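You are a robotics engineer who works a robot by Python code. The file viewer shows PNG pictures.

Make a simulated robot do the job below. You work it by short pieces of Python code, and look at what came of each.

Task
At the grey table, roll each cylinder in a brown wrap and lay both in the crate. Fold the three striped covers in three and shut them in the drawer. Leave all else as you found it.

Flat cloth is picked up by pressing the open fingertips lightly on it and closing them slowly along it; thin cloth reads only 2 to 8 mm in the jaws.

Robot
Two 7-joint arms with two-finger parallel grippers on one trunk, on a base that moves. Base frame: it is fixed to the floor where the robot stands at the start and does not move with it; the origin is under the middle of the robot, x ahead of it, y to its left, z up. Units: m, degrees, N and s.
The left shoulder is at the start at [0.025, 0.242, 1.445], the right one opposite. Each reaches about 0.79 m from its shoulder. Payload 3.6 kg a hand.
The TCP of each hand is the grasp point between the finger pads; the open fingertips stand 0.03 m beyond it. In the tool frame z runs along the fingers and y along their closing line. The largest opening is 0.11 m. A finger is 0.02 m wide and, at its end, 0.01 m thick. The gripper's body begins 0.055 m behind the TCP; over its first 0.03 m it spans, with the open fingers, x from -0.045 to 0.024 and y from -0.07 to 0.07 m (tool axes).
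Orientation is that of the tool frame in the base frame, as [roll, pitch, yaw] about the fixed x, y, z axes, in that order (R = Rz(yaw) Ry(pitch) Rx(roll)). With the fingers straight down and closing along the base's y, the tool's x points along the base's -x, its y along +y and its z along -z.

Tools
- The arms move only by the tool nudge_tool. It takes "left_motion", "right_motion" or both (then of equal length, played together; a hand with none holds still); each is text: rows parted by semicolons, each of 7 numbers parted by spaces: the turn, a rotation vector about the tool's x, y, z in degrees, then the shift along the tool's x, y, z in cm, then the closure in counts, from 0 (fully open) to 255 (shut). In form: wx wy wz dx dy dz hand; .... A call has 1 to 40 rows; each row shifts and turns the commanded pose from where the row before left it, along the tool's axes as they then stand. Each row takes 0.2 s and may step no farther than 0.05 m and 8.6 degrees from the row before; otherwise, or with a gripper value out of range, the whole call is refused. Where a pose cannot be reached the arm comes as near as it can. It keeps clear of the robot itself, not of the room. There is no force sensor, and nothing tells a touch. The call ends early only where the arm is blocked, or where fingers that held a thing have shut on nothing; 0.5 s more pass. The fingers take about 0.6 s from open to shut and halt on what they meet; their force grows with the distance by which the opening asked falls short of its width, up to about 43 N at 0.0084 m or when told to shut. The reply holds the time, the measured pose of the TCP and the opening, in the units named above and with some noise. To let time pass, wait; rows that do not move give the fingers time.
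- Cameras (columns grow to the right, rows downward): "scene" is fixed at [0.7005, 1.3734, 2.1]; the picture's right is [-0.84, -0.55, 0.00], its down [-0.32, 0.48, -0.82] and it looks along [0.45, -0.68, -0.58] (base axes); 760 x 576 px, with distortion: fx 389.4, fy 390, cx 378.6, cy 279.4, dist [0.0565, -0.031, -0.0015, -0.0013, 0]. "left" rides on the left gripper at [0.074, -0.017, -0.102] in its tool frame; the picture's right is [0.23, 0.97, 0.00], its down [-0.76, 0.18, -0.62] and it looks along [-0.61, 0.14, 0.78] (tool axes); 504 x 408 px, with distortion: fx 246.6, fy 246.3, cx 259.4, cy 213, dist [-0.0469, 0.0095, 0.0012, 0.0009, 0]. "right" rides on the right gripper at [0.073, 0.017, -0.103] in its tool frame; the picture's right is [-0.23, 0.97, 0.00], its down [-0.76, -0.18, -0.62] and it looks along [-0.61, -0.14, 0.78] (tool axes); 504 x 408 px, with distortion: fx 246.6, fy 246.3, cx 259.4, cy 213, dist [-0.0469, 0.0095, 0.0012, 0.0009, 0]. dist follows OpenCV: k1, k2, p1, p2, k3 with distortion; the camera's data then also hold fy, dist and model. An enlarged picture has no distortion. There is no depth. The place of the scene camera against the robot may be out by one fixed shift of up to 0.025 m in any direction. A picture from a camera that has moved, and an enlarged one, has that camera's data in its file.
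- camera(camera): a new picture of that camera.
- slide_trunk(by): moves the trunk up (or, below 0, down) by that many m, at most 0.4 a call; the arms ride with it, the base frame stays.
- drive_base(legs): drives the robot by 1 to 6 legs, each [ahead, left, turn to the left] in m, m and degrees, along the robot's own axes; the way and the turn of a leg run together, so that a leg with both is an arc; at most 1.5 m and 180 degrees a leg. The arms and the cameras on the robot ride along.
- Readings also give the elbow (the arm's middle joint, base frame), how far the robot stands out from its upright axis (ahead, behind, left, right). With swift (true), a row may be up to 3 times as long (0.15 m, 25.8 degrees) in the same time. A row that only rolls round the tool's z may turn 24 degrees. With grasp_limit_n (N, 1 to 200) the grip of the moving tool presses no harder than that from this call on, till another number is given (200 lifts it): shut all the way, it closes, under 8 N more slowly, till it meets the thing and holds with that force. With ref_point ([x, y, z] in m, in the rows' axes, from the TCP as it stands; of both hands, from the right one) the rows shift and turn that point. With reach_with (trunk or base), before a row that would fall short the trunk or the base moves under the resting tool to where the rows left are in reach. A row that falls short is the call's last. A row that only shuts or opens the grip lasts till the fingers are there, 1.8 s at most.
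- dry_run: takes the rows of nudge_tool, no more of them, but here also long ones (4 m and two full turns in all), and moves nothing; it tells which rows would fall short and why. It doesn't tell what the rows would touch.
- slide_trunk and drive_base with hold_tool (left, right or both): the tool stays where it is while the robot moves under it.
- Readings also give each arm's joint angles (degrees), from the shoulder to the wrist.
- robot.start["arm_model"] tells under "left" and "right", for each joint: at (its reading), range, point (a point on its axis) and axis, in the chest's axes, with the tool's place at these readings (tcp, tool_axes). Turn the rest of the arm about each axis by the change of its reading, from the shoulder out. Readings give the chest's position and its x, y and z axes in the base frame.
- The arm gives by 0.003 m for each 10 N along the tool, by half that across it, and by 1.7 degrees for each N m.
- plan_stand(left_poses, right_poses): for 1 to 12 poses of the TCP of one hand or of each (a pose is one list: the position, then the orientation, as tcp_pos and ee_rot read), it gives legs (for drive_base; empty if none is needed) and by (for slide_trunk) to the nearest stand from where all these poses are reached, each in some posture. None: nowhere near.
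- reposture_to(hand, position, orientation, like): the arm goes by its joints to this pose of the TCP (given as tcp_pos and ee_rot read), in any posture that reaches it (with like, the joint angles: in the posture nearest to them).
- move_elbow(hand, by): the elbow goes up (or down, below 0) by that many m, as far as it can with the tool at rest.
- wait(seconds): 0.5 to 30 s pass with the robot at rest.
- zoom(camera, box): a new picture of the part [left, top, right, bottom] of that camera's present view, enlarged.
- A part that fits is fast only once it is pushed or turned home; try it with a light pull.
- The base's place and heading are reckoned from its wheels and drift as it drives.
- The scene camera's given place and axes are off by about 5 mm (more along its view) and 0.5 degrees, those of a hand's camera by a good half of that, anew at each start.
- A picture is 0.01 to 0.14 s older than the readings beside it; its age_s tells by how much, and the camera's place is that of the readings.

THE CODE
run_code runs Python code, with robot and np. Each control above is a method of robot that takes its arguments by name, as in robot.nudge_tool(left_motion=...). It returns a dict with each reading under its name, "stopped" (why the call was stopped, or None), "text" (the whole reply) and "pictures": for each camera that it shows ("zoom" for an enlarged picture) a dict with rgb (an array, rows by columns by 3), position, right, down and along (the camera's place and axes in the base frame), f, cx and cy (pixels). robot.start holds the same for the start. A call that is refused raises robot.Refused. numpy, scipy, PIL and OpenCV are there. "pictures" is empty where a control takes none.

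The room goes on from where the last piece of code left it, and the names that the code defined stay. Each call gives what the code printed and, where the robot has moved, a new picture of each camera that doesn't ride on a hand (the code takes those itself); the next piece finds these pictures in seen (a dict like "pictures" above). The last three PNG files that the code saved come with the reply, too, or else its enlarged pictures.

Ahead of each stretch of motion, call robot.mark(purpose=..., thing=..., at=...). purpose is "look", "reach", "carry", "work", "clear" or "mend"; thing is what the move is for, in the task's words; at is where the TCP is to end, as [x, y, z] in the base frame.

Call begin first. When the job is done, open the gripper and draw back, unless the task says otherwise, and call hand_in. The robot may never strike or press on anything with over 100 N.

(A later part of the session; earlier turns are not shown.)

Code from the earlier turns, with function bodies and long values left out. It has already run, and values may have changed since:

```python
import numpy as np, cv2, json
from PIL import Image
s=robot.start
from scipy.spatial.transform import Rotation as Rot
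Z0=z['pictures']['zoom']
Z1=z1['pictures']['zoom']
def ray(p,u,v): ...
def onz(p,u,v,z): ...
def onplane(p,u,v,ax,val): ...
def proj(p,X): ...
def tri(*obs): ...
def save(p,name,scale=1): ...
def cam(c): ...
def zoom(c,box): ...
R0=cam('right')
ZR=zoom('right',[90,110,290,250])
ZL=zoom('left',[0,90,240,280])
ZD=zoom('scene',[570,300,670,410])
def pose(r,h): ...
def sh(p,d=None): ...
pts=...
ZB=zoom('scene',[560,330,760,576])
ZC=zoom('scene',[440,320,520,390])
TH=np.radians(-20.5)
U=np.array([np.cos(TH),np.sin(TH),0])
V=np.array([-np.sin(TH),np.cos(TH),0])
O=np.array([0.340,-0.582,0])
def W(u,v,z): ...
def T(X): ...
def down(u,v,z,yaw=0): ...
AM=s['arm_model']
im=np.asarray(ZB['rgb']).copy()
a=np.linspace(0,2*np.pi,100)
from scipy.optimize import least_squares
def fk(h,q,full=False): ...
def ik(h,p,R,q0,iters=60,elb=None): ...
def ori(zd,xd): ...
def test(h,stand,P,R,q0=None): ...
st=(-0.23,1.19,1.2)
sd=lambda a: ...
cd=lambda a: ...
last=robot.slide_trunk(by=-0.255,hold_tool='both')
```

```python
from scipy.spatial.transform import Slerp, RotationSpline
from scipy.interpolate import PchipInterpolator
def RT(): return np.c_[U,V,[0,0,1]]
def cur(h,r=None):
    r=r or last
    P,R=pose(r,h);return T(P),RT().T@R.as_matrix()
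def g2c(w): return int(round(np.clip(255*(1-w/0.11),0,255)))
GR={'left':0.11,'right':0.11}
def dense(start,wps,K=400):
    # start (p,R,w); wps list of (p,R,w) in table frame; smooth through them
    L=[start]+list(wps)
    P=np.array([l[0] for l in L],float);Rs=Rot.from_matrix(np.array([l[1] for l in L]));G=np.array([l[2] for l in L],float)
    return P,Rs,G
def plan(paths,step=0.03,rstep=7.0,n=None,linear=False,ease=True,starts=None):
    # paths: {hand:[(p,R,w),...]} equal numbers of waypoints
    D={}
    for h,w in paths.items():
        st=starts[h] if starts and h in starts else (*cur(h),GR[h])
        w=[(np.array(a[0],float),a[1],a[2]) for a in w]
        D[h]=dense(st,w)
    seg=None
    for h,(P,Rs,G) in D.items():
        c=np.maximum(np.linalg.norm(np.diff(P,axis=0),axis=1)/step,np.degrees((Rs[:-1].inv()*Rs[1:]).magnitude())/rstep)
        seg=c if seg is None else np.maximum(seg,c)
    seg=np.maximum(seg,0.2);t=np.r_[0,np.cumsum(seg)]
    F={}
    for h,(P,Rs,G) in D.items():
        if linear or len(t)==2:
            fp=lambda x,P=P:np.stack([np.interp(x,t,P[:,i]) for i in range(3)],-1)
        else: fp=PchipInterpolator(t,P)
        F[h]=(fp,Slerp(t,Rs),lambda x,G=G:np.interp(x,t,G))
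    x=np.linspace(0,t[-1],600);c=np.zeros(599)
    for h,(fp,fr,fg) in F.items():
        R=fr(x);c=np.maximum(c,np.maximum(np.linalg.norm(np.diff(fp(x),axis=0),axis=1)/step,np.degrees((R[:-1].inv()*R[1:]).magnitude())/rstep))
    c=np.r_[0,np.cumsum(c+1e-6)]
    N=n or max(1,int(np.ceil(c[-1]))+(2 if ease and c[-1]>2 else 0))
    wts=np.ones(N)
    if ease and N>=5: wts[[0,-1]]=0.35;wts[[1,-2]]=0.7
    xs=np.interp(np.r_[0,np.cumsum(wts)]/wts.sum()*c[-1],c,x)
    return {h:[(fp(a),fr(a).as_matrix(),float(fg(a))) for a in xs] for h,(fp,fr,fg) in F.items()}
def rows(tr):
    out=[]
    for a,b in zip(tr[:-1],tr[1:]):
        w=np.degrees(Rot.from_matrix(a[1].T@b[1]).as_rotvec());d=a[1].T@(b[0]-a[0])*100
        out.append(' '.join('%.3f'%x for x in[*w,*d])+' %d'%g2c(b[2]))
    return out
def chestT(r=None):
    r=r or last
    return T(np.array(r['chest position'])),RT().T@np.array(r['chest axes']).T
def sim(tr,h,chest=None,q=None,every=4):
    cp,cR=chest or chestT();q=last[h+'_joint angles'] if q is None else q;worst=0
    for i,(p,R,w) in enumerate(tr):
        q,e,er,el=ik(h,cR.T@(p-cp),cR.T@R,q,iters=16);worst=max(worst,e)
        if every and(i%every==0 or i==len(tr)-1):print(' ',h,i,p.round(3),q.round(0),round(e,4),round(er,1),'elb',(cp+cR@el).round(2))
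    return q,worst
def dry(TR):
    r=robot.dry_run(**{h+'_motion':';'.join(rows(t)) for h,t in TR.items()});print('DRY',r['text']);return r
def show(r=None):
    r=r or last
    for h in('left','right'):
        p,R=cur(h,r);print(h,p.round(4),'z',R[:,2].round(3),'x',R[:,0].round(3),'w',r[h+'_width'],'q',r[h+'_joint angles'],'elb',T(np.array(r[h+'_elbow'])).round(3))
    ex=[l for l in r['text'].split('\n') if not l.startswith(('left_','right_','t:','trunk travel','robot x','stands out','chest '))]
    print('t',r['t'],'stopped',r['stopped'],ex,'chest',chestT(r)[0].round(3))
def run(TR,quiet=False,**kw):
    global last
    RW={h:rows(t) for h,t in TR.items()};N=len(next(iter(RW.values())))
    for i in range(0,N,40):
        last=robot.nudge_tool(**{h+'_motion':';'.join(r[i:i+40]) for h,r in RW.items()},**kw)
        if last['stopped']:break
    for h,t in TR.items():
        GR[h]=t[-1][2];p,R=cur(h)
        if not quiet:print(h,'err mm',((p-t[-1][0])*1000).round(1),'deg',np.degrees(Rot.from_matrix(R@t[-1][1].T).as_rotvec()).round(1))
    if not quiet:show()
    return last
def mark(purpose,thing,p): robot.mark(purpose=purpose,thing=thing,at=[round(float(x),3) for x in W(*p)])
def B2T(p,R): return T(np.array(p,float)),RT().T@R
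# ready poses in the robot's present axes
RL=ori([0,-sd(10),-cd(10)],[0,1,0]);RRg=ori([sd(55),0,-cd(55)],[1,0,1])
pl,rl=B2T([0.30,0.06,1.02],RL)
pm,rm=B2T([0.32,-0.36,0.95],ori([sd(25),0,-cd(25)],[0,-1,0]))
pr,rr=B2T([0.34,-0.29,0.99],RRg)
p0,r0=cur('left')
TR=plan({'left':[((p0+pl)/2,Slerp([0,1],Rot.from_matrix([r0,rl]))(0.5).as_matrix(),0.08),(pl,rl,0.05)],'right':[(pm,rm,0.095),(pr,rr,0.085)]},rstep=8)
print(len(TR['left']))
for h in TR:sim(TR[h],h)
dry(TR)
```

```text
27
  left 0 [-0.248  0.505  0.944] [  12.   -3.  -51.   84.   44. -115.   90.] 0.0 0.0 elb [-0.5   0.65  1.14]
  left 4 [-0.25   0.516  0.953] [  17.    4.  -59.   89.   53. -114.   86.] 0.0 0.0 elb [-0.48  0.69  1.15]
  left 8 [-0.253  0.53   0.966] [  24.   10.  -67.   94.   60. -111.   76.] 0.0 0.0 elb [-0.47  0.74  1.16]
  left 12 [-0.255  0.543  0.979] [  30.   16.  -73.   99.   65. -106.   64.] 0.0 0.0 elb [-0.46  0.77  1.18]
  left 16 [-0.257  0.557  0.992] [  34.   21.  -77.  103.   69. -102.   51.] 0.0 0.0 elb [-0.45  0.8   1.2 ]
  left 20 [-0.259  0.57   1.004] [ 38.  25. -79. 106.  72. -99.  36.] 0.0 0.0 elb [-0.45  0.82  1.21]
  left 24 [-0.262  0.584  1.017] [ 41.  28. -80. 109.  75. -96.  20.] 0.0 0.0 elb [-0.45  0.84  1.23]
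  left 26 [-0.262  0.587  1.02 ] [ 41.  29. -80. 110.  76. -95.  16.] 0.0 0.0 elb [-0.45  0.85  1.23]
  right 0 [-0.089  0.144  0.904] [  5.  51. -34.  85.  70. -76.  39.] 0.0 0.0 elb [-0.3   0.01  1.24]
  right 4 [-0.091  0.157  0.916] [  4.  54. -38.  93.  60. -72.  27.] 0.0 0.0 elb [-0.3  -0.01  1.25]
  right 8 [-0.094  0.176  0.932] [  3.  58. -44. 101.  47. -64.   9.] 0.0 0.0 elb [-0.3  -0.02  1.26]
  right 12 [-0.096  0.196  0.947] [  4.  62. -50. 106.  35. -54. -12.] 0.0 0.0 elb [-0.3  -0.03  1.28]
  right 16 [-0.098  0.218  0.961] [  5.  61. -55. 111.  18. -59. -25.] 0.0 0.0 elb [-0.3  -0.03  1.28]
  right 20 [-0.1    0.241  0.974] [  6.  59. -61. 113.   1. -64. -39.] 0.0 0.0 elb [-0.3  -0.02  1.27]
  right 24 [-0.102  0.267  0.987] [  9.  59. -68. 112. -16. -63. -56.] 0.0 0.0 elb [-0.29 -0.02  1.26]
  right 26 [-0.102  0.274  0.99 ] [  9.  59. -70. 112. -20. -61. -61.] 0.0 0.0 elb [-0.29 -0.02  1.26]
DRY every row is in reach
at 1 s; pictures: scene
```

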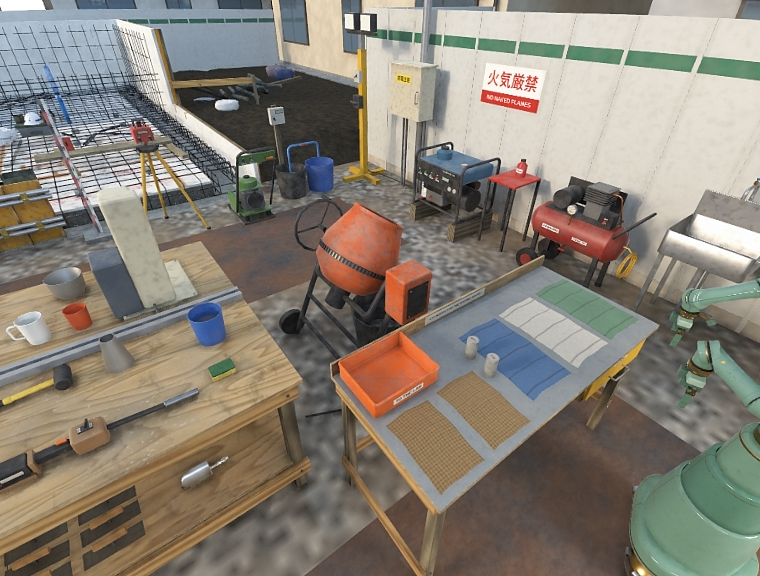

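```python
CH=(np.array([-0.225,1.19,1.19]),np.eye(3));H=0.805
al=55
Rg=ori([sd(al),0,-cd(al)],[1,0,1]);Rp=ori([0,cd(al),-sd(al)],[0,-1,0])
for c,vv in(([0.275,0.899],1.058),([0.393,0.887],1.316)):
    G=np.array([*c,H+0.05]);Pc=np.array([0.19,vv,H+0.028])
    g=G-0.016*Rg[:,2];pc=Pc-0.016*Rp[:,2]
    t=plan({'right':[(g,Rg,.08),(g+[0,0,0.05],Rg,0),(pc+[0,0,0.06],Rp,0),(pc,Rp,0)]},starts={'right':(np.array([0.11,0.9,0.99]),Rg,.08)})
    sim(t['right'],'right',CH,[9,59,-70,112,-20,-61,-61])
```

```text
right 0 [0.11 0.9  0.99] [ 24.  87. -53. 144.  29. -81. -71.] 0.0848 11.8 elb [-0.17  0.64  1.16]
  right 4 [0.168 0.9   0.922] [ 23.  71. -56. 137.  21. -74. -80.] 0.0 0.0 elb [-0.14  0.66  1.08]
  right 8 [0.262 0.899 0.87 ] [ 32.  58. -60. 113.  20. -62. -91.] 0.0 0.0 elb [-0.09  0.7   1.04]
  right 12 [0.258 0.907 0.914] [ 39.  57. -57. 118.  46. -79. -83.] 0.0 0.0 elb [-0.07  0.7   1.05]
  right 16 [0.24  0.945 0.914] [ 45.  51. -56. 116.  71. -95. -61.] 0.0 0.0 elb [-0.04  0.72  1.05]
  right 20 [0.215 0.996 0.912] [ 51.  47. -59. 112.  90. -99. -39.] 0.0 0.0 elb [-0.02  0.74  1.06]
  right 24 [0.196 1.037 0.909] [ 52.  45. -60. 108. 102. -91. -25.] 0.0 0.0 elb [-0.01  0.74  1.05]
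  right 28 [0.19  1.049 0.877] [ 45.  45. -58. 101. 108. -81. -24.] 0.0 0.0 elb [-0.03  0.75  1.03]
  right 30 [0.19  1.049 0.846] [ 41.  43. -57.  98. 105. -78. -29.] 0.0 0.0 elb [-0.03  0.75  1.02]
  right 0 [0.11 0.9  0.99] [ 24.  87. -53. 144.  29. -81. -71.] 0.0848 11.8 elb [-0.17  0.64  1.16]
  right 4 [0.185 0.896 0.939] [ 27.  71. -54. 136.  27. -74. -83.] 0.0 0.0 elb [-0.13  0.66  1.09]
  right 8 [0.291 0.891 0.886] [ 36.  56. -59. 109.  26. -60. -97.] 0.0 0.0 elb [-0.08  0.7   1.04]
  right 12 [0.38  0.887 0.892] [  50.   47.  -66.   88.   32.  -51. -107.] 0.0 0.0 elb [-0.02  0.74  1.05]
  right 16 [0.362 0.926 0.914] [ 56.  43. -65.  91.  55. -73. -91.] 0.0 0.0 elb [0.01 0.75 1.06]
  right 20 [0.314 1.032 0.913] [ 58.  32. -65.  94.  72. -95. -59.] 0.0 0.0 elb [0.04 0.81 1.05]
  right 24 [0.265 1.14  0.912] [  61.   21.  -69.   93.   84. -101.  -32.] 0.0 0.0 elb [0.06 0.86 1.05]
  right 28 [0.216 1.249 0.91 ] [ 62.  10. -72.  87.  89. -95. -12.] 0.0 0.0 elb [0.07 0.92 1.05]
  right 32 [0.19  1.307 0.906] [ 56.   6. -69.  84.  91. -81.  -0.] 0.0 0.0 elb [0.06 0.94 1.02]
  right 35 [0.19  1.307 0.846] [ 51.   5. -70.  78.  86. -74.  -9.] 0.0 0.0 elb [0.04 0.95 1.  ]
at 1 s; pictures: none, as the robot has not moved
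```

```python
pl,rl=B2T([0.33,0.05,1.0],RL)
pm,rm=B2T([0.35,-0.36,0.94],ori([sd(25),0,-cd(25)],[0,-1,0]))
pr,rr=B2T([0.41,-0.29,0.965],RRg)
TR=plan({'left':[((p0+pl)/2,Slerp([0,1],Rot.from_matrix([r0,rl]))(0.5).as_matrix(),0.08),(pl,rl,0.05)],'right':[(pm,rm,0.095),(pr,rr,0.085)]},rstep=8)
mark('reach','first cylinder',(0.26,0.9,0.865))
run(TR)
last=robot.slide_trunk(by=-0.255,hold_tool='both');show();print(last['stands out'],last['chest axes'])
ZB2=zoom('scene',[560,300,760,576])
```

```text
left err mm [-0.3 -0.3  1.3] deg [-0.1  0.1 -0.3]
right err mm [-0.5  0.7  0.6] deg [ 0.1 -0.1  0.1]
left [-0.231   0.5881  1.0013] z [ 0.059 -0.165 -0.985] x [-0.34   0.924 -0.175] w 0.0512 q [25.3, 19.1, -57.4, 100.5, 70.9, -107.9, 2.7] elb [-0.48   0.785  1.176]
right [-0.0372  0.2987  0.9656] z [ 0.768  0.289 -0.572] x [0.536 0.2   0.82 ] w 0.084 q [18.7, 51.4, -71.0, 98.0, -17.7, -52.2, -65.3] elb [-0.265  0.023  1.243]
t 6.1 stopped None ["left joints allow a turn about the tool's z of: [180.0, -170.0]", "right joints allow a turn about the tool's z of: [270.0, -160.0]"] chest [-0.518  0.428  1.445]
left [-0.2312  0.5884  1.0015] z [ 0.064 -0.163 -0.984] x [-0.338  0.925 -0.175] w 0.0512 q [58.1, 24.5, -63.3, 127.1, 116.0, -134.4, 48.5] elb [-0.366  0.855  1.073]
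right [-0.0369  0.2987  0.9658] z [ 0.768  0.287 -0.572] x [0.537 0.197 0.82 ] w 0.084 q [29.5, 73.4, -61.7, 139.3, 16.5, -75.0, -74.6] elb [-0.228 -0.033  1.144]
t 9.8 stopped None ['right hand out of reach, approached as far as the arm can: row 1'] chest [-0.488  0.439  1.245]
[0.44, 0.27, 0.42, 0.6] [[0.9949, 0.0, -0.1006], [0.0, 1.0, 0.0001], [0.1006, -0.0001, 0.9949]]
at 10 s; pictures: scene, 031_zoom.png
```

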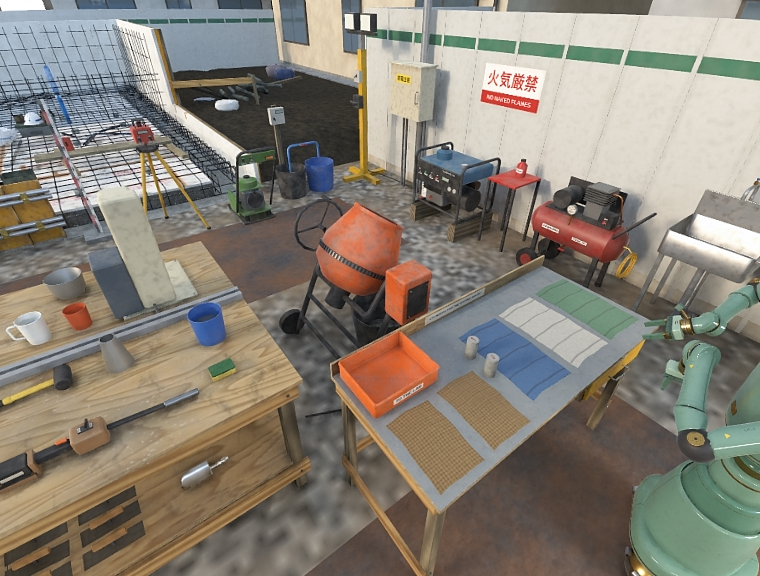

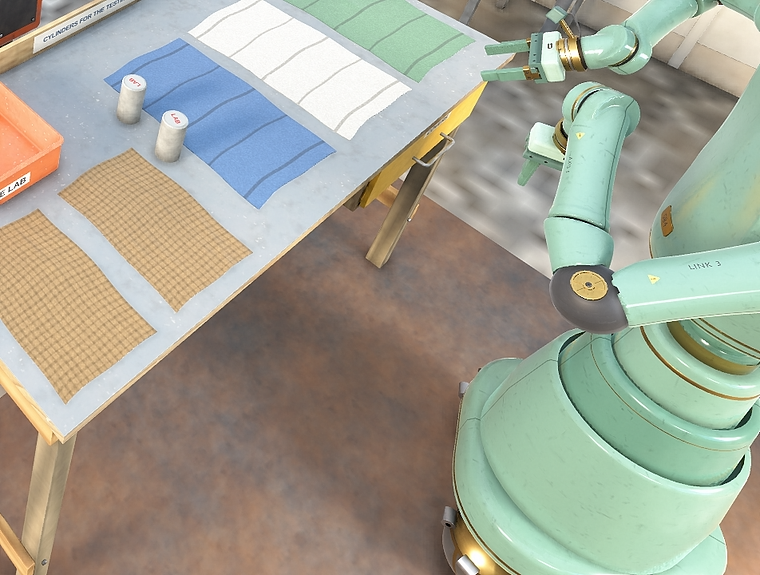

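```python
L1=cam('left');R1=cam('right');save(L1,'l.png',2);save(R1,'r.png',2);S1=last
ZE=zoom('scene',[570,280,720,400]);save(ZE,'z.png')
```

```text
at 10 s; pictures: l.png, r.png, z.png
```

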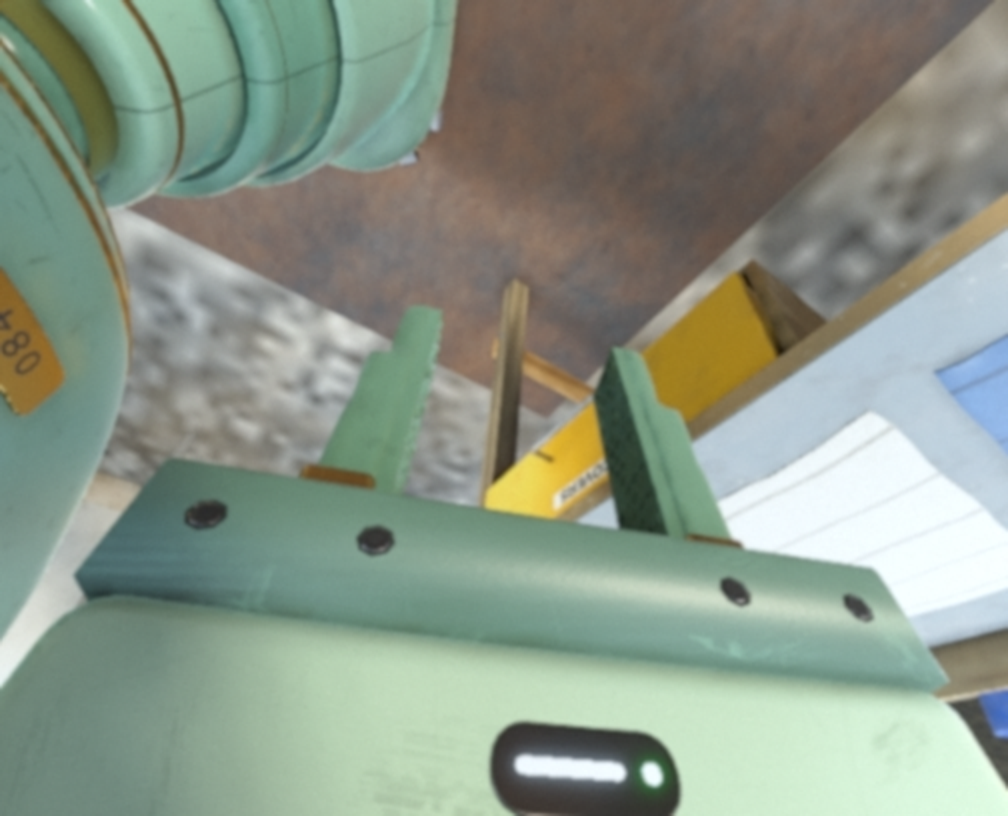

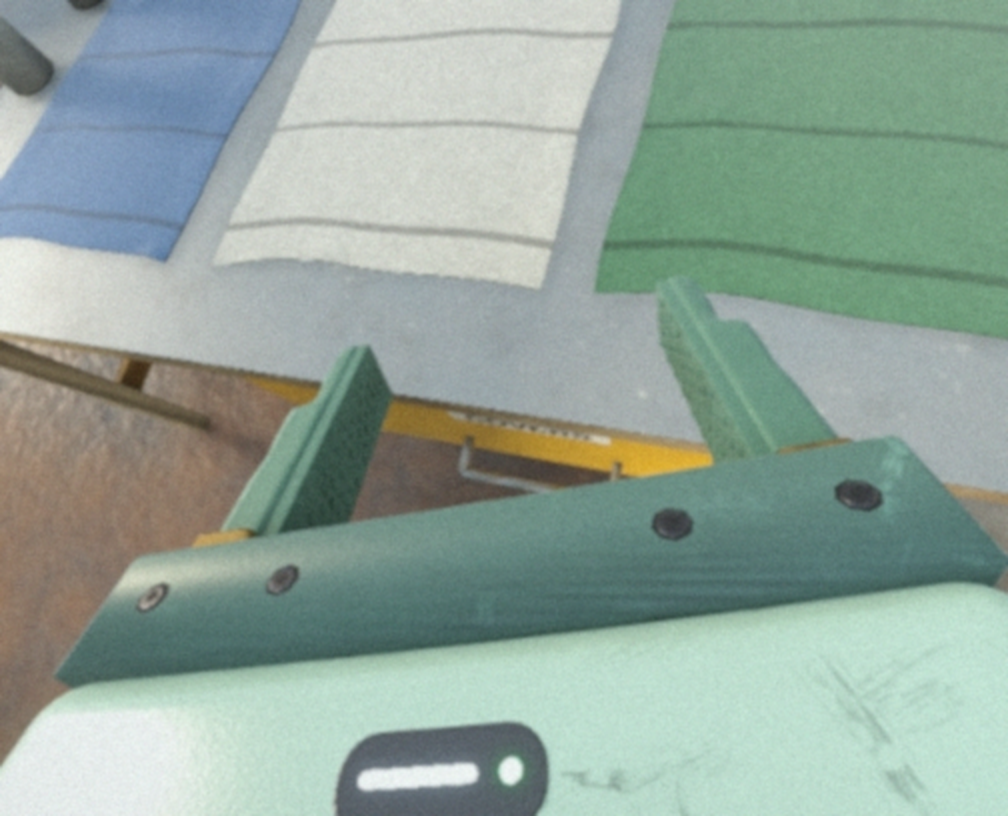

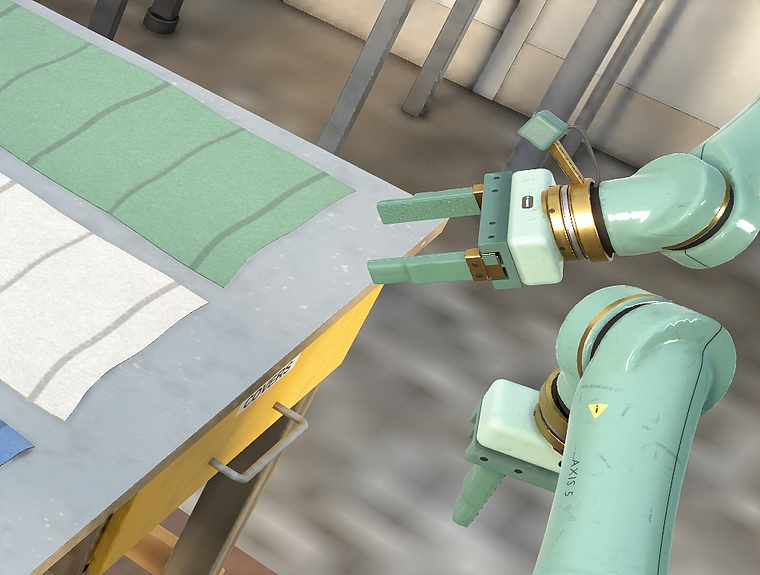

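```python
h2=lambda a,b:(a/2-0.25,b/2-0.25)
OBS={ # name:(on table?, [(pic,camid,u,v)])
'gNL':(1,[(ZD,'s',339,209),(R1,'r',*h2(596,292)),(ZL,'l',27,335)]),
'wNR':(1,[(ZD,'s',320,226),(R1,'r',*h2(543,289))]),
'wNL':(1,[(ZD,'s',165,354),(R1,'r',*h2(213,264)),(L1,'l',*h2(871,411))]),
'bNR':(1,[(ZD,'s',131,383),(R1,'r',*h2(167,262)),(L1,'l',*h2(935,372))]),
'tc':(1,[(ZD,'s',584,130),(ZR,'r',68,273)]),
'dBR':(0,[(ZD,'s',467,292),(ZR,'r',350,139)]),
'dBL':(0,[(ZD,'s',201,525),(ZL,'l',459,278),(L1,'l',*h2(739,272))]),
'hrR':(0,[(ZD,'s',395,338),(ZL,'l',109,153),(R0,'r',346,181),(R1,'r',*h2(618,463))]),
'hrL':(0,[(ZD,'s',326,400),(R1,'r',*h2(470,437))]),
'hbL':(0,[(ZD,'s',358,418),(R0,'r',432.5,172.5),(R1,'r',*h2(462,470))]),
'hbR':(0,[(ZD,'s',427,358),(ZL,'l',113,124)]),
'w1R':(1,[(ZD,'s',286,206),(R1,'r',*h2(553,244))]),
'w1L':(1,[(ZD,'s',128,331),(R1,'r',*h2(230,228)),(L1,'l',*h2(893,427))]),
'w2R':(1,[(ZD,'s',197,151),(R1,'r',*h2(579,131))]),
'w2L':(1,[(ZD,'s',34,262),(R1,'r',*h2(276,129))]),
'w3R':(1,[(ZD,'s',108,94),(R1,'r',*h2(614,35))]),
'g1L':(1,[(ZD,'s',305,189),(R1,'r',*h2(604,245))]),
'g2L':(1,[(ZD,'s',215,124),(R1,'r',*h2(643,126))]),
'g3L':(1,[(ZD,'s',126,73),(R1,'r',*h2(670,27))])}
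def corr(p,x,hand):
    q=dict(p);R=np.array([p['right'],p['down'],p['along']]).T
    u_,_,vt=np.linalg.svd(R);R=u_@vt
    q['position']=np.array(p['position'])+(R@x[:3]);R=R@Rot.from_rotvec(np.radians(x[3:6])).as_matrix()
    q['right'],q['down'],q['along']=R.T;return q
def tip(r,h,sy,sx=0,yy=0.005):
    P,R=pose(r,h);return P+R.apply([sx,sy*(r[h+'_width']/2+yy),0.03])
KN=[(ZD,tip(s,'left',1,0,0.01),690,557),(ZD,tip(s,'right',1,0,0.01),647,241),(ZE,tip(S1,'right',1),380,211),(ZE,tip(S1,'right',-1),370,271)]
names=list(OBS)
def res(x):
    C={'s':x[:6],'l':x[6:12],'r':x[12:18]};Hh=x[18];X=x[19:].reshape(-1,3);r=[]
    r+=list(x[:3]/0.015)+list(x[3:6]/0.4)
    for k in'lr':r+=list(C[k][:3]/0.003)+list(C[k][3:]/0.3)
    for n,Xi in zip(names,X):
        on,ob=OBS[n]
        if on:r.append((Xi[2]-Hh)/0.0007)
        for p,c,u,v in ob:
            q=corr(p,C[c],c);d=np.linalg.norm(Xi-q['position']);sig=np.hypot(1.0 if c!='s' else 1.5,0.0015*q['f']/d if c!='s' else 0)
            r+=list((proj(q,Xi)[0]-[u,v])/sig)
    for p,Xk,u,v in KN:
        q=corr(p,C['s'],'s');r+=list((proj(q,Xk)[0]-[u,v])/(0.003*q['f']/2))
    return np.array(r)
x0=np.r_[np.zeros(18),0.805,np.concatenate([tri(*[(o[0],o[2],o[3]) for o in OBS[n][1]])[0] for n in names])]
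sol=least_squares(res,x0,loss='soft_l1');x=sol.x
print(x[:19],np.sqrt(np.mean(sol.fun**2)),sol.fun[-8:]);cov=np.linalg.inv(sol.jac.T@sol.jac);print('sd H',np.sqrt(cov[18,18]))
CS=x[:6].copy();CL=x[6:12].copy();CR=x[12:18].copy();H=x[18]
for n,Xi in zip(names,x[19:].reshape(-1,3)):print(n,T(Xi))
sc=lambda p:corr(p,CS,'s')
for k,(p,l) in pts.items():
    X=np.array([onz(sc(p),u,v,H) for u,v in l]);print(k,T(X)[:,:2].round(3).tolist(),np.linalg.norm(X-np.roll(X,-1,0),axis=1).round(3))
```

```text
[ 0.0025  0.0107 -0.0035  0.2138  0.1593 -0.1515 -0.0032 -0.0058 -0.0011
  0.0622 -0.4167 -0.3103  0.0013  0.0038  0.002  -0.0567  0.0828  0.2078
  0.8197] 0.5253512863835728 [ 0.0318  0.5694  0.9726  0.7323 -0.0202  0.9462  0.0651  0.8191]
sd H 0.0016696273723342367
gNL [0.0791 0.3045 0.8196]
wNR [0.0783 0.3367 0.8195]
wNL [0.0748 0.5852 0.8199]
bNR [0.0741 0.6331 0.8193]
tc [0.0006 0.0155 0.8195]
dBR [0.0039 0.109  0.6616]
dBL [0.0037 0.5655 0.6627]
hrR [0.0022 0.2789 0.7085]
hrL [0.0014 0.3979 0.707 ]
hbL [-0.026   0.397   0.7084]
hbR [-0.0262  0.2795  0.7088]
w1R [0.1095 0.3366 0.8195]
w1L [0.107  0.5855 0.8196]
w2R [0.1956 0.3349 0.8198]
w2L [0.1993 0.5797 0.8198]
w3R [0.2887 0.3275 0.8195]
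g1L [0.1107 0.3038 0.8198]
g2L [0.2037 0.2917 0.82  ]
g3L [0.2953 0.2881 0.8197]
tab [[-0.001, 0.019], [-0.002, 1.466], [0.651, 1.46], [0.649, 0.011]] [1.448 0.654 1.448 0.649]
wrapA [[0.032, 1.426], [0.029, 1.227], [0.325, 1.22], [0.33, 1.419]] [0.2   0.296 0.2   0.298]
wrapB [[0.032, 1.172], [0.028, 0.971], [0.326, 0.964], [0.329, 1.163]] [0.201 0.299 0.2   0.297]
blue [[0.08, 0.883], [0.075, 0.633], [0.493, 0.614], [0.5, 0.867]] [0.25  0.419 0.253 0.421]
white [[0.074, 0.582], [0.078, 0.337], [0.499, 0.333], [0.493, 0.587]] [0.245 0.421 0.254 0.419]
green [[0.079, 0.301], [0.075, 0.054], [0.493, 0.036], [0.501, 0.286]] [0.247 0.418 0.25  0.422]
cylbase [[0.271, 0.918], [0.39, 0.907]] [0.12 0.12]
crate [[0.376, 1.431], [0.373, 1.122]] [0.309 0.309]
at 10 s; pictures: none, as the robot has not moved
```

```python
O0=O.copy();U0=U.copy();V0=V.copy();TH0=TH
def Ts(X): X=np.array(X)-O0;return np.stack([X@U0,X@V0,X[...,2]],-1)
def Ws(u,v,z): return O0+u*U0+v*V0+np.array([0,0,z])
def sT(p,u,v,z): return Ts(onz(sc(p),u,v,z))
def base(r=None):
    r=r or last;x,y,hd=r['robot x, y, heading'];p=T(np.array([x,y,0]));return p[0],p[1],hd-np.degrees(TH)
def leg(u,v,hd):
    bu,bv,bh=base();th=np.radians(hd-bh);a=np.radians(bh)
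    d=np.array([[np.cos(a),np.sin(a)],[-np.sin(a),np.cos(a)]])@np.array([u-bu,v-bv])
    if abs(th)>1e-4:
        M=np.array([[np.sin(th),-(1-np.cos(th))],[1-np.cos(th),np.sin(th)]])/th;d=np.linalg.solve(M,d)
    return [float(d[0]),float(d[1]),float(np.degrees(th))]
lg=leg(-0.235,1.195,0);print(lg)
mark('reach','first cylinder',(0.26,0.917,0.88))
last=robot.drive_base(legs=[lg]);show();print(base())
L2=cam('left');R2=cam('right');save(L2,'l.png',2);save(R2,'r.png',2);S2=last
ZG=zoom('scene',[380,280,680,520]);save(ZG,'z.png')
```

```text
[0.42372118981876994, 0.7091131177101246, -20.6]
left [0.1042 1.2414 1.0007] z [-0.005 -0.175 -0.985] x [ 0.036  0.984 -0.175] w 0.0512 q [57.9, 24.5, -63.3, 127.1, 115.9, -134.4, 48.3] elb [0.08  1.54  1.072]
right [0.1742 0.8995 0.9655] z [ 0.82  -0.023 -0.572] x [ 0.572 -0.021  0.82 ] w 0.084 q [29.5, 73.4, -61.7, 139.3, 16.5, -75.0, -74.6] elb [-0.128  0.664  1.144]
t 14.8 stopped None [] chest [-0.19   1.199  1.245]
(np.float64(-0.22734718274462126), np.float64(1.2020014594409125), np.float64(-1.8000000000000007))
at 15 s; pictures: scene, l.png, r.png, z.png
```

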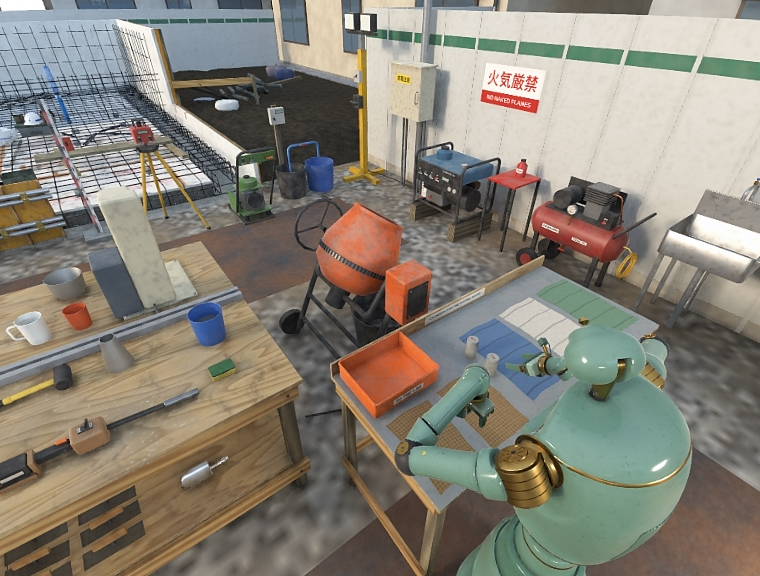

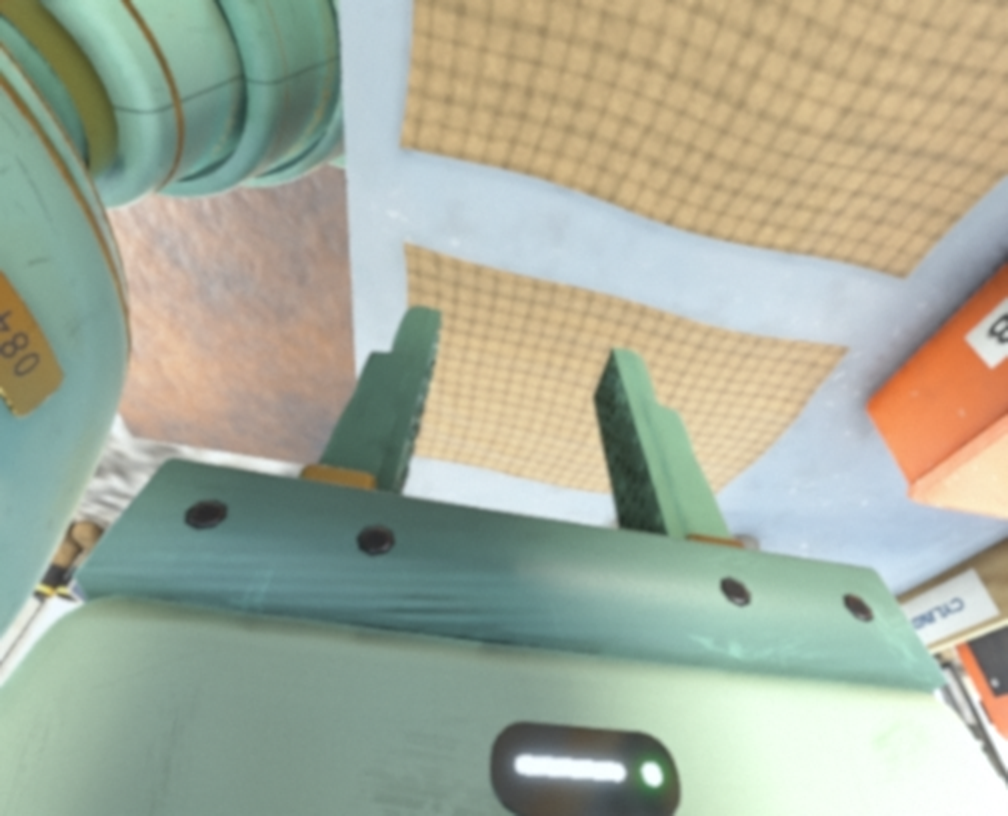

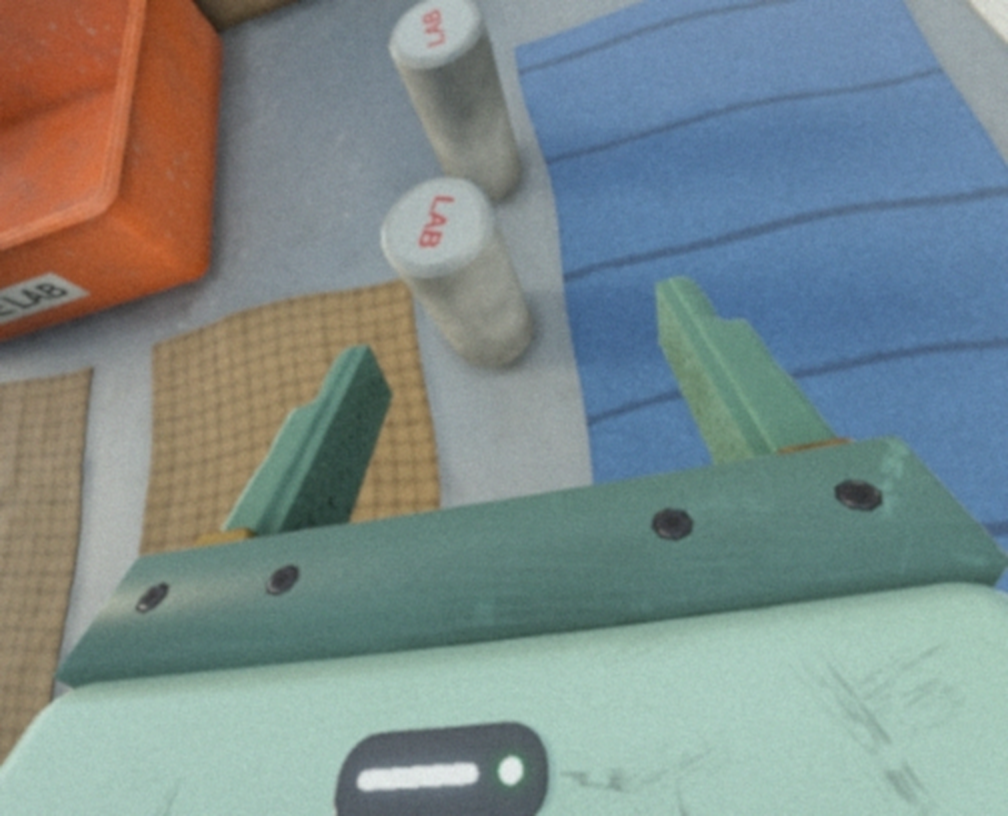

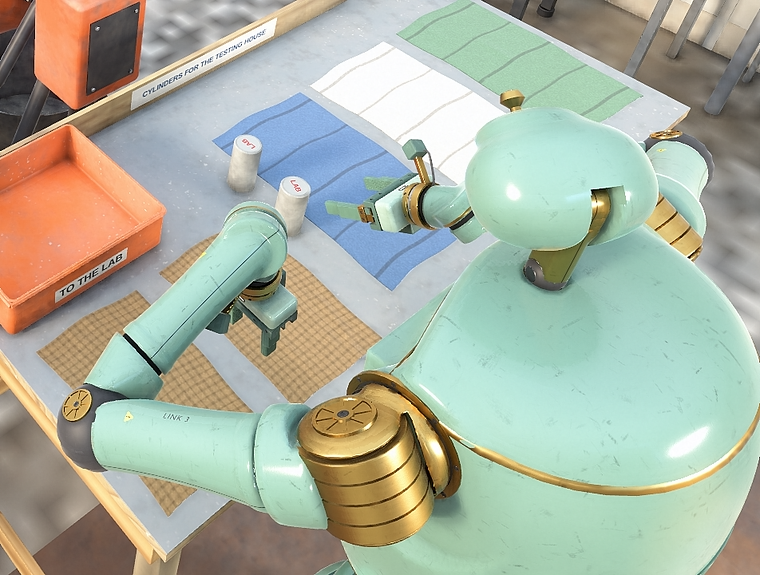

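```python
def hc(p,h): return corr(p,CL if h=='l' else CR,h)
def hT(p,h,u,v,z=None): return T(onz(hc(p,h),u,v,H if z is None else z))
def register(pairs,apply=True):
    global O,U,V,TH
    A=np.array([a[:2] for a,b in pairs]);B=np.array([b[:2] for a,b in pairs]) # A table coords, B base coords
    a=A-A.mean(0);b=B-B.mean(0);th=np.arctan2((a[:,0]*b[:,1]-a[:,1]*b[:,0]).sum(),(a*b).sum())
    R=np.array([[np.cos(th),-np.sin(th)],[np.sin(th),np.cos(th)]]);o=B.mean(0)-R@A.mean(0)
    print('th',np.degrees(th),'o',o,'res mm',(((B-o)@R-A)*1000).round(1).tolist())
    if apply: TH=th;O=np.r_[o,0];U=np.r_[R[:,0],0];V=np.r_[R[:,1],0]
F={'ANR':sT(Z1,515,425,H),'AFR':sT(Z1,342,245,H),'BNL':sT(Z1,545,396,H),'BFL':sT(Z1,372,222,H),'BFR':sT(Z1,479,155,H),'bFL':sT(ZC,204,149,H)}
ob=[('ANR',L2,'l',402,147),('AFR',L2,'l',905,277),('BNL',L2,'l',404,242),('BFL',L2,'l',849,347),('AFR',R2,'r',93,367),('BFL',R2,'r',152,345),('BFR',R2,'r',408,280),('bFL',R2,'r',516,46)]
register([(F[n],onz(hc(p,h),*h2(a,b),H)) for n,p,h,a,b in ob])
print(base())
print('tri',T(tri((hc(L2,'l'),*h2(905,277)),(hc(R2,'r'),*h2(93,367)))[0]),T(tri((hc(L2,'l'),*h2(849,347)),(hc(R2,'r'),*h2(152,345)))[0]))
for zz in(0.915,0.92):
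    print(zz,hT(R2,'r',*h2(438,223),zz),sT(ZC,486,304,zz),hT(R2,'r',*h2(436,30),zz),sT(ZC,326,160,zz))
print('diam',np.linalg.norm(hT(R2,'r',*h2(382,232),0.917)-hT(R2,'r',*h2(496,222),0.917)))
print('base',sT(ZC,457,436,H),sT(ZC,304,290,H),hT(R2,'r',*h2(490,368)),hT(R2,'r',*h2(536,325)))
show()
```

```text
th -20.80014306062393 o [ 0.3404 -0.5705] res mm [[1.0, -0.8], [-1.4, -1.6], [-0.0, 1.7], [-2.6, 0.9], [0.8, -2.5], [0.8, 1.4], [-1.5, 2.5], [2.9, -1.6]]
(np.float64(-0.22996606423632865), np.float64(1.1899272089169937), np.float64(-1.4998569393760697))
tri [0.3256 1.2174 0.8188] [0.3285 1.1636 0.8196]
0.915 [0.2771 0.9161 0.915 ] [0.2748 0.9147 0.915 ] [0.3953 0.9044 0.915 ] [0.3924 0.9023 0.915 ]
0.92 [0.2727 0.9148 0.92  ] [0.2721 0.9191 0.92  ] [0.3873 0.9034 0.92  ] [0.3892 0.9068 0.92  ]
diam 0.05041357949406139
base [0.2732 0.9144 0.8197] [0.3906 0.9018 0.8197] [0.2501 0.9214 0.8197] [0.2705 0.89   0.8197]
left [0.1014 1.2311 1.0007] z [-0.004 -0.175 -0.985] x [ 0.031  0.984 -0.175] w 0.0512 q [57.9, 24.5, -63.3, 127.1, 115.9, -134.4, 48.3] elb [0.075 1.529 1.072]
right [0.1732 0.8895 0.9655] z [ 0.82  -0.019 -0.572] x [ 0.572 -0.018  0.82 ] w 0.084 q [29.5, 73.4, -61.7, 139.3, 16.5, -75.0, -74.6] elb [-0.127  0.653  1.144]
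t 14.8 stopped None [] chest [-0.193  1.188  1.245]
at 15 s; pictures: none, as the robot has not moved
```

```python
H=0.8195
def grip(h,w,**kw):
    global last
    hs=[h] if isinstance(h,str) else h
    last=robot.nudge_tool(**{k+'_motion':'0 0 0 0 0 0 %d'%g2c(w) for k in hs},**kw)
    for k in hs:GR[k]=w
    print('grip',[last[k+'_width'] for k in hs],last['stopped'])
G=np.array([0.274,0.915,H+0.049]);g=G-0.016*Rg[:,2]
TR=plan({'right':[(G-0.075*Rg[:,2],Rg,0.085),(g,Rg,0.085)]},step=0.022)
sim(TR['right'],'right');dry(TR)
mark('reach','first cylinder',g)
run(TR)
R3=cam('right');save(R3,'r.png',2)
print(proj(hc(R3,'r'),W(0.274,0.915,H+0.098))*2)
```

```text
right 0 [0.173 0.89  0.966] [ 29.  73. -62. 139.  16. -75. -75.] 0.0 0.0 elb [-0.13  0.65  1.14]
  right 4 [0.208 0.915 0.916] [ 30.  62. -64. 127.  12. -71. -79.] 0.0 0.0 elb [-0.1   0.68  1.09]
  right 8 [0.261 0.915 0.878] [ 34.  54. -65. 112.  10. -62. -84.] 0.0 0.0 elb [-0.08  0.71  1.07]
DRY every row is in reach
right err mm [-0.2  0.4  0.1] deg [ 0.1 -0.  -0.1]
left [0.1015 1.2313 1.0007] z [-0.002 -0.175 -0.984] x [ 0.031  0.984 -0.175] w 0.0512 q [57.9, 24.5, -63.3, 127.1, 115.9, -134.4, 48.3] elb [0.075 1.529 1.072]
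right [0.2607 0.9154 0.8778] z [ 0.819 -0.001 -0.574] x [ 0.574 -0.003  0.819] w 0.084 q [34.6, 54.2, -65.7, 112.2, 9.8, -62.3, -83.7] elb [-0.076  0.706  1.07 ]
t 16.9 stopped None ["right joints allow a turn about the tool's z of: [220.0, -140.0]"] chest [-0.193  1.188  1.245]
[[461.2455 261.4938]]
at 17 s; pictures: scene, r.png
```

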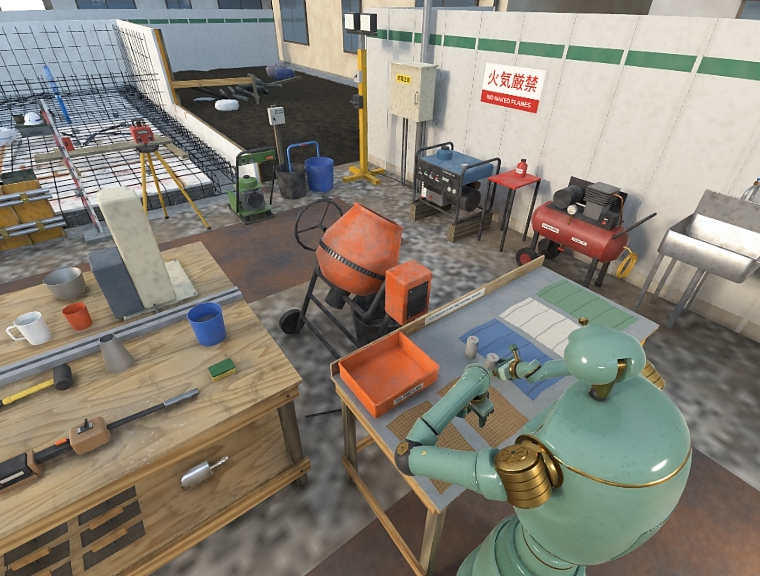

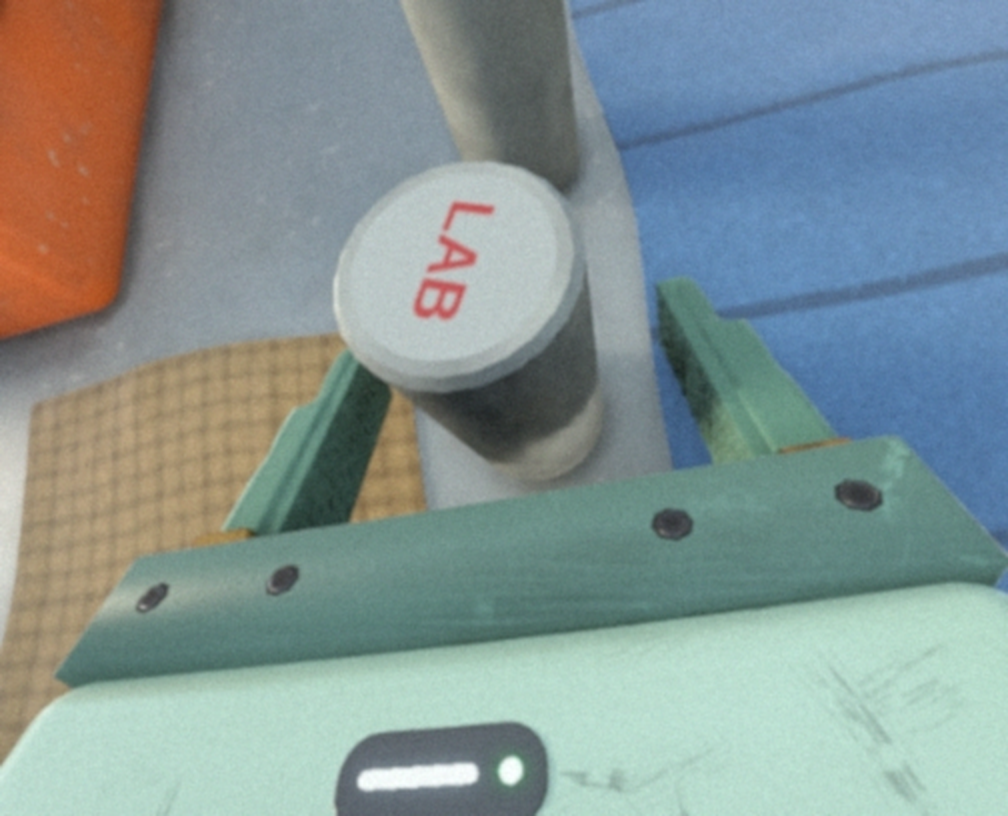

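```python
def hold(hs,ws):
    # rows that only change the grip through the widths ws
    global last
    hs=[hs] if isinstance(hs,str) else hs
    last=robot.nudge_tool(**{k+'_motion':';'.join('0 0 0 0 0 0 %d'%g2c(w) for w in ws) for k in hs})
    for k in hs:GR[k]=ws[-1]
    print('grip',[last[k+'_width'] for k in hs],last['stopped'],last['t'])
hold('right',[0.065,0.054,0.03])
print('top',T(tri((hc(R3,'r'),*h2(456,262)),(hc(R2,'r'),*h2(438,223)),(sc(ZC),486,304))[0]) )
if 0.044<last['right_width']<0.054:
    Pc=np.array([0.195,1.067,H+0.002+0.025]);pc=Pc-0.016*Rp[:,2]
    Rm=Slerp([0,1],Rot.from_matrix([Rg,Rp]))
    TR=plan({'right':[(g+[-0.005,0,0.035],Rm(0.03).as_matrix(),0.03),(pc+[0.01,-0.02,0.055],Rm(0.85).as_matrix(),0.03),(pc+[0,0,0.012],Rp,0.03)]},step=0.025,rstep=7)
    sim(TR['right'],'right');dry(TR)
    mark('carry','first cylinder',pc)
    run(TR)
    R4=cam('right');L4=cam('left');save(L4,'l.png',2);save(R4,'r.png',2)
```

```text
grip [0.0493] None 18.3
top [0.2685 0.9139 0.9248]
  right 0 [0.262 0.915 0.878] [ 35.  54. -66. 112.  10. -62. -84.] 0.0 0.0 elb [-0.08  0.71  1.07]
  right 4 [0.25  0.918 0.913] [ 38.  56. -61. 119.  31. -74. -79.] 0.0 0.0 elb [-0.07  0.7   1.08]
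  right 8 [0.237 0.944 0.914] [ 41.  51. -57. 118.  57. -89. -63.] 0.0 0.0 elb [-0.05  0.72  1.08]
  right 12 [0.223 0.985 0.914] [ 46.  46. -57. 114.  77. -95. -45.] 0.0 0.0 elb [-0.02  0.74  1.07]
  right 16 [0.21  1.027 0.915] [ 48.  43. -57. 109.  92. -91. -31.] 0.0 0.0 elb [-0.01  0.75  1.07]
  right 20 [0.196 1.055 0.878] [ 42.  41. -56. 101.  99. -79. -28.] 0.0 0.0 elb [-0.02  0.76  1.05]
  right 21 [0.195 1.058 0.872] [ 41.  40. -55. 100.  99. -78. -28.] 0.0 0.0 elb [-0.02  0.76  1.04]
DRY every row is in reach
right err mm [-0.3  0.1 -1.2] deg [ 0.  -0.2  0.2]
left [0.1018 1.2314 1.0006] z [-0.004 -0.175 -0.985] x [ 0.031  0.984 -0.175] w 0.0512 q [57.9, 24.5, -63.3, 127.1, 115.9, -134.4, 48.3] elb [0.075 1.529 1.072]
right [0.1947 1.0579 0.8704] z [ 0.     0.574 -0.819] x [ 0.004 -0.819 -0.574] w 0.0493 q [36.9, 37.7, -49.2, 99.8, 97.7, -83.1, -27.7] elb [-0.033  0.769  1.03 ]
t 23.0 stopped None ["right joints allow a turn about the tool's z of: [200.0, -140.0]"] chest [-0.193  1.188  1.245]
at 23 s; pictures: scene, l.png, r.png
```

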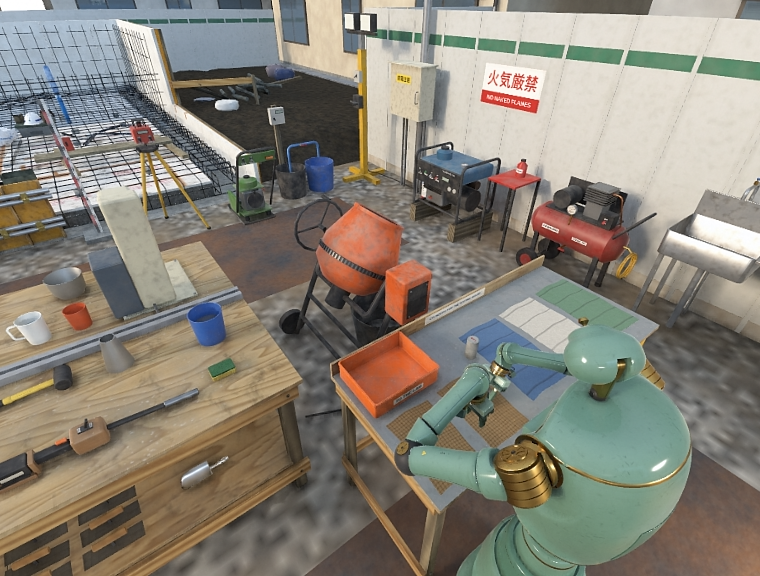

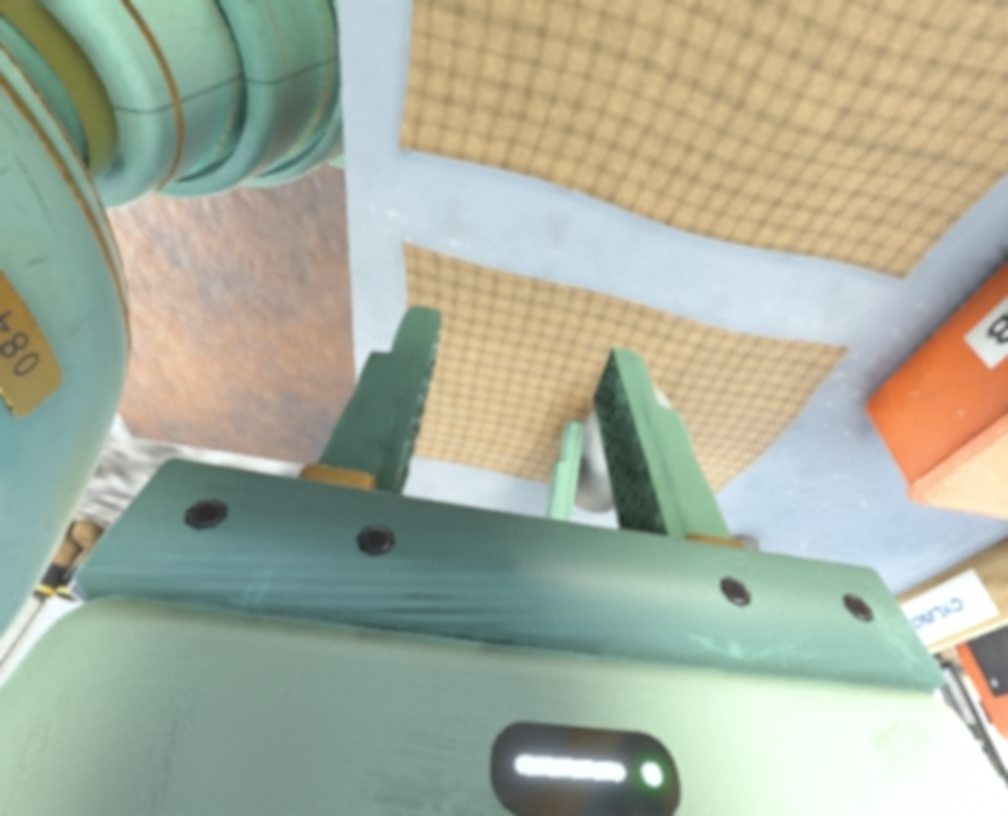

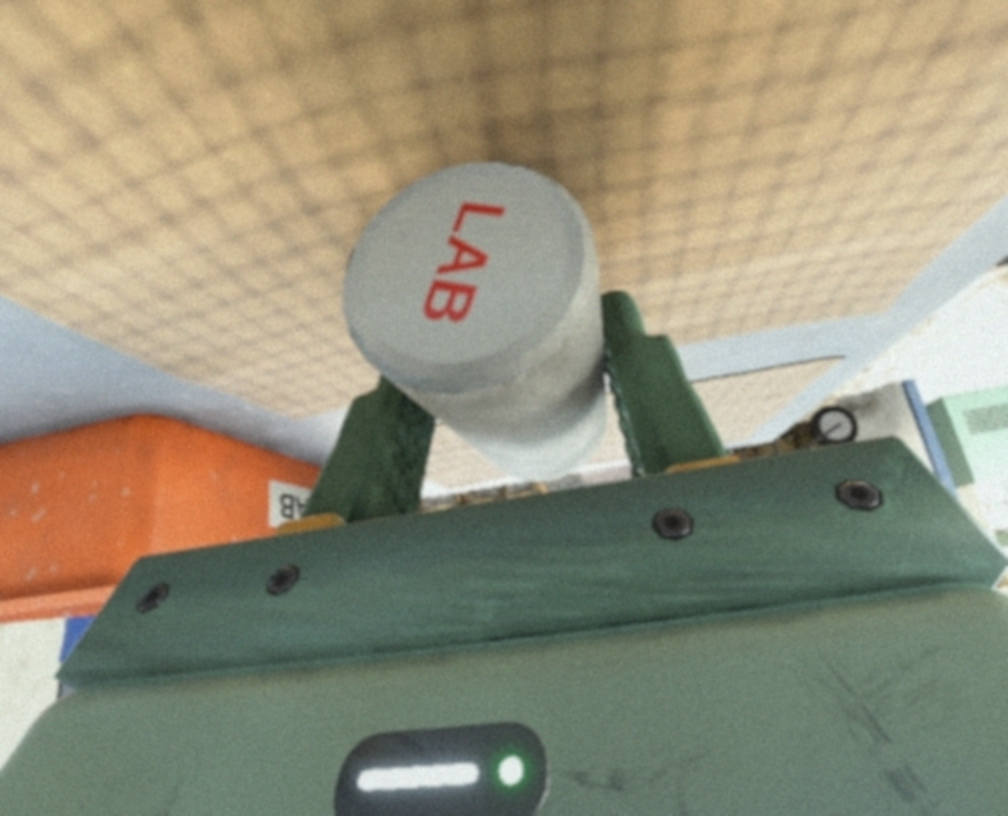

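```python
def rel(moves,n=1,ws=None):
    # moves {hand: table-frame shift}; n equal rows
    global last
    kw={}
    for h,d in moves.items():
        p,R=cur(h);dd=R.T@np.array(d,float)*100/n
        kw[h+'_motion']=';'.join('0 0 0 %.3f %.3f %.3f %d'%(*dd,g2c(ws[i] if ws else GR[h])) for i in range(n))
        if ws:GR[h]=ws[-1]
    b={h:cur(h)[0] for h in moves}
    last=robot.nudge_tool(**kw)
    for h in moves:print(h,cur(h)[0].round(4),'moved mm',((cur(h)[0]-b[h])*1000).round(1),'asked',(np.array(moves[h])*1000).round(1),'w',last[h+'_width'],last['stopped'])
rel({'right':[0,0,-0.0125]},n=3)
R5=cam('right');save(R5,'r.png',2)
```

```text
right [0.1944 1.0578 0.859 ] moved mm [ -0.3  -0.1 -11.4] asked [  0.    0.  -12.5] w 0.0493 None
at 25 s; pictures: scene, r.png
```

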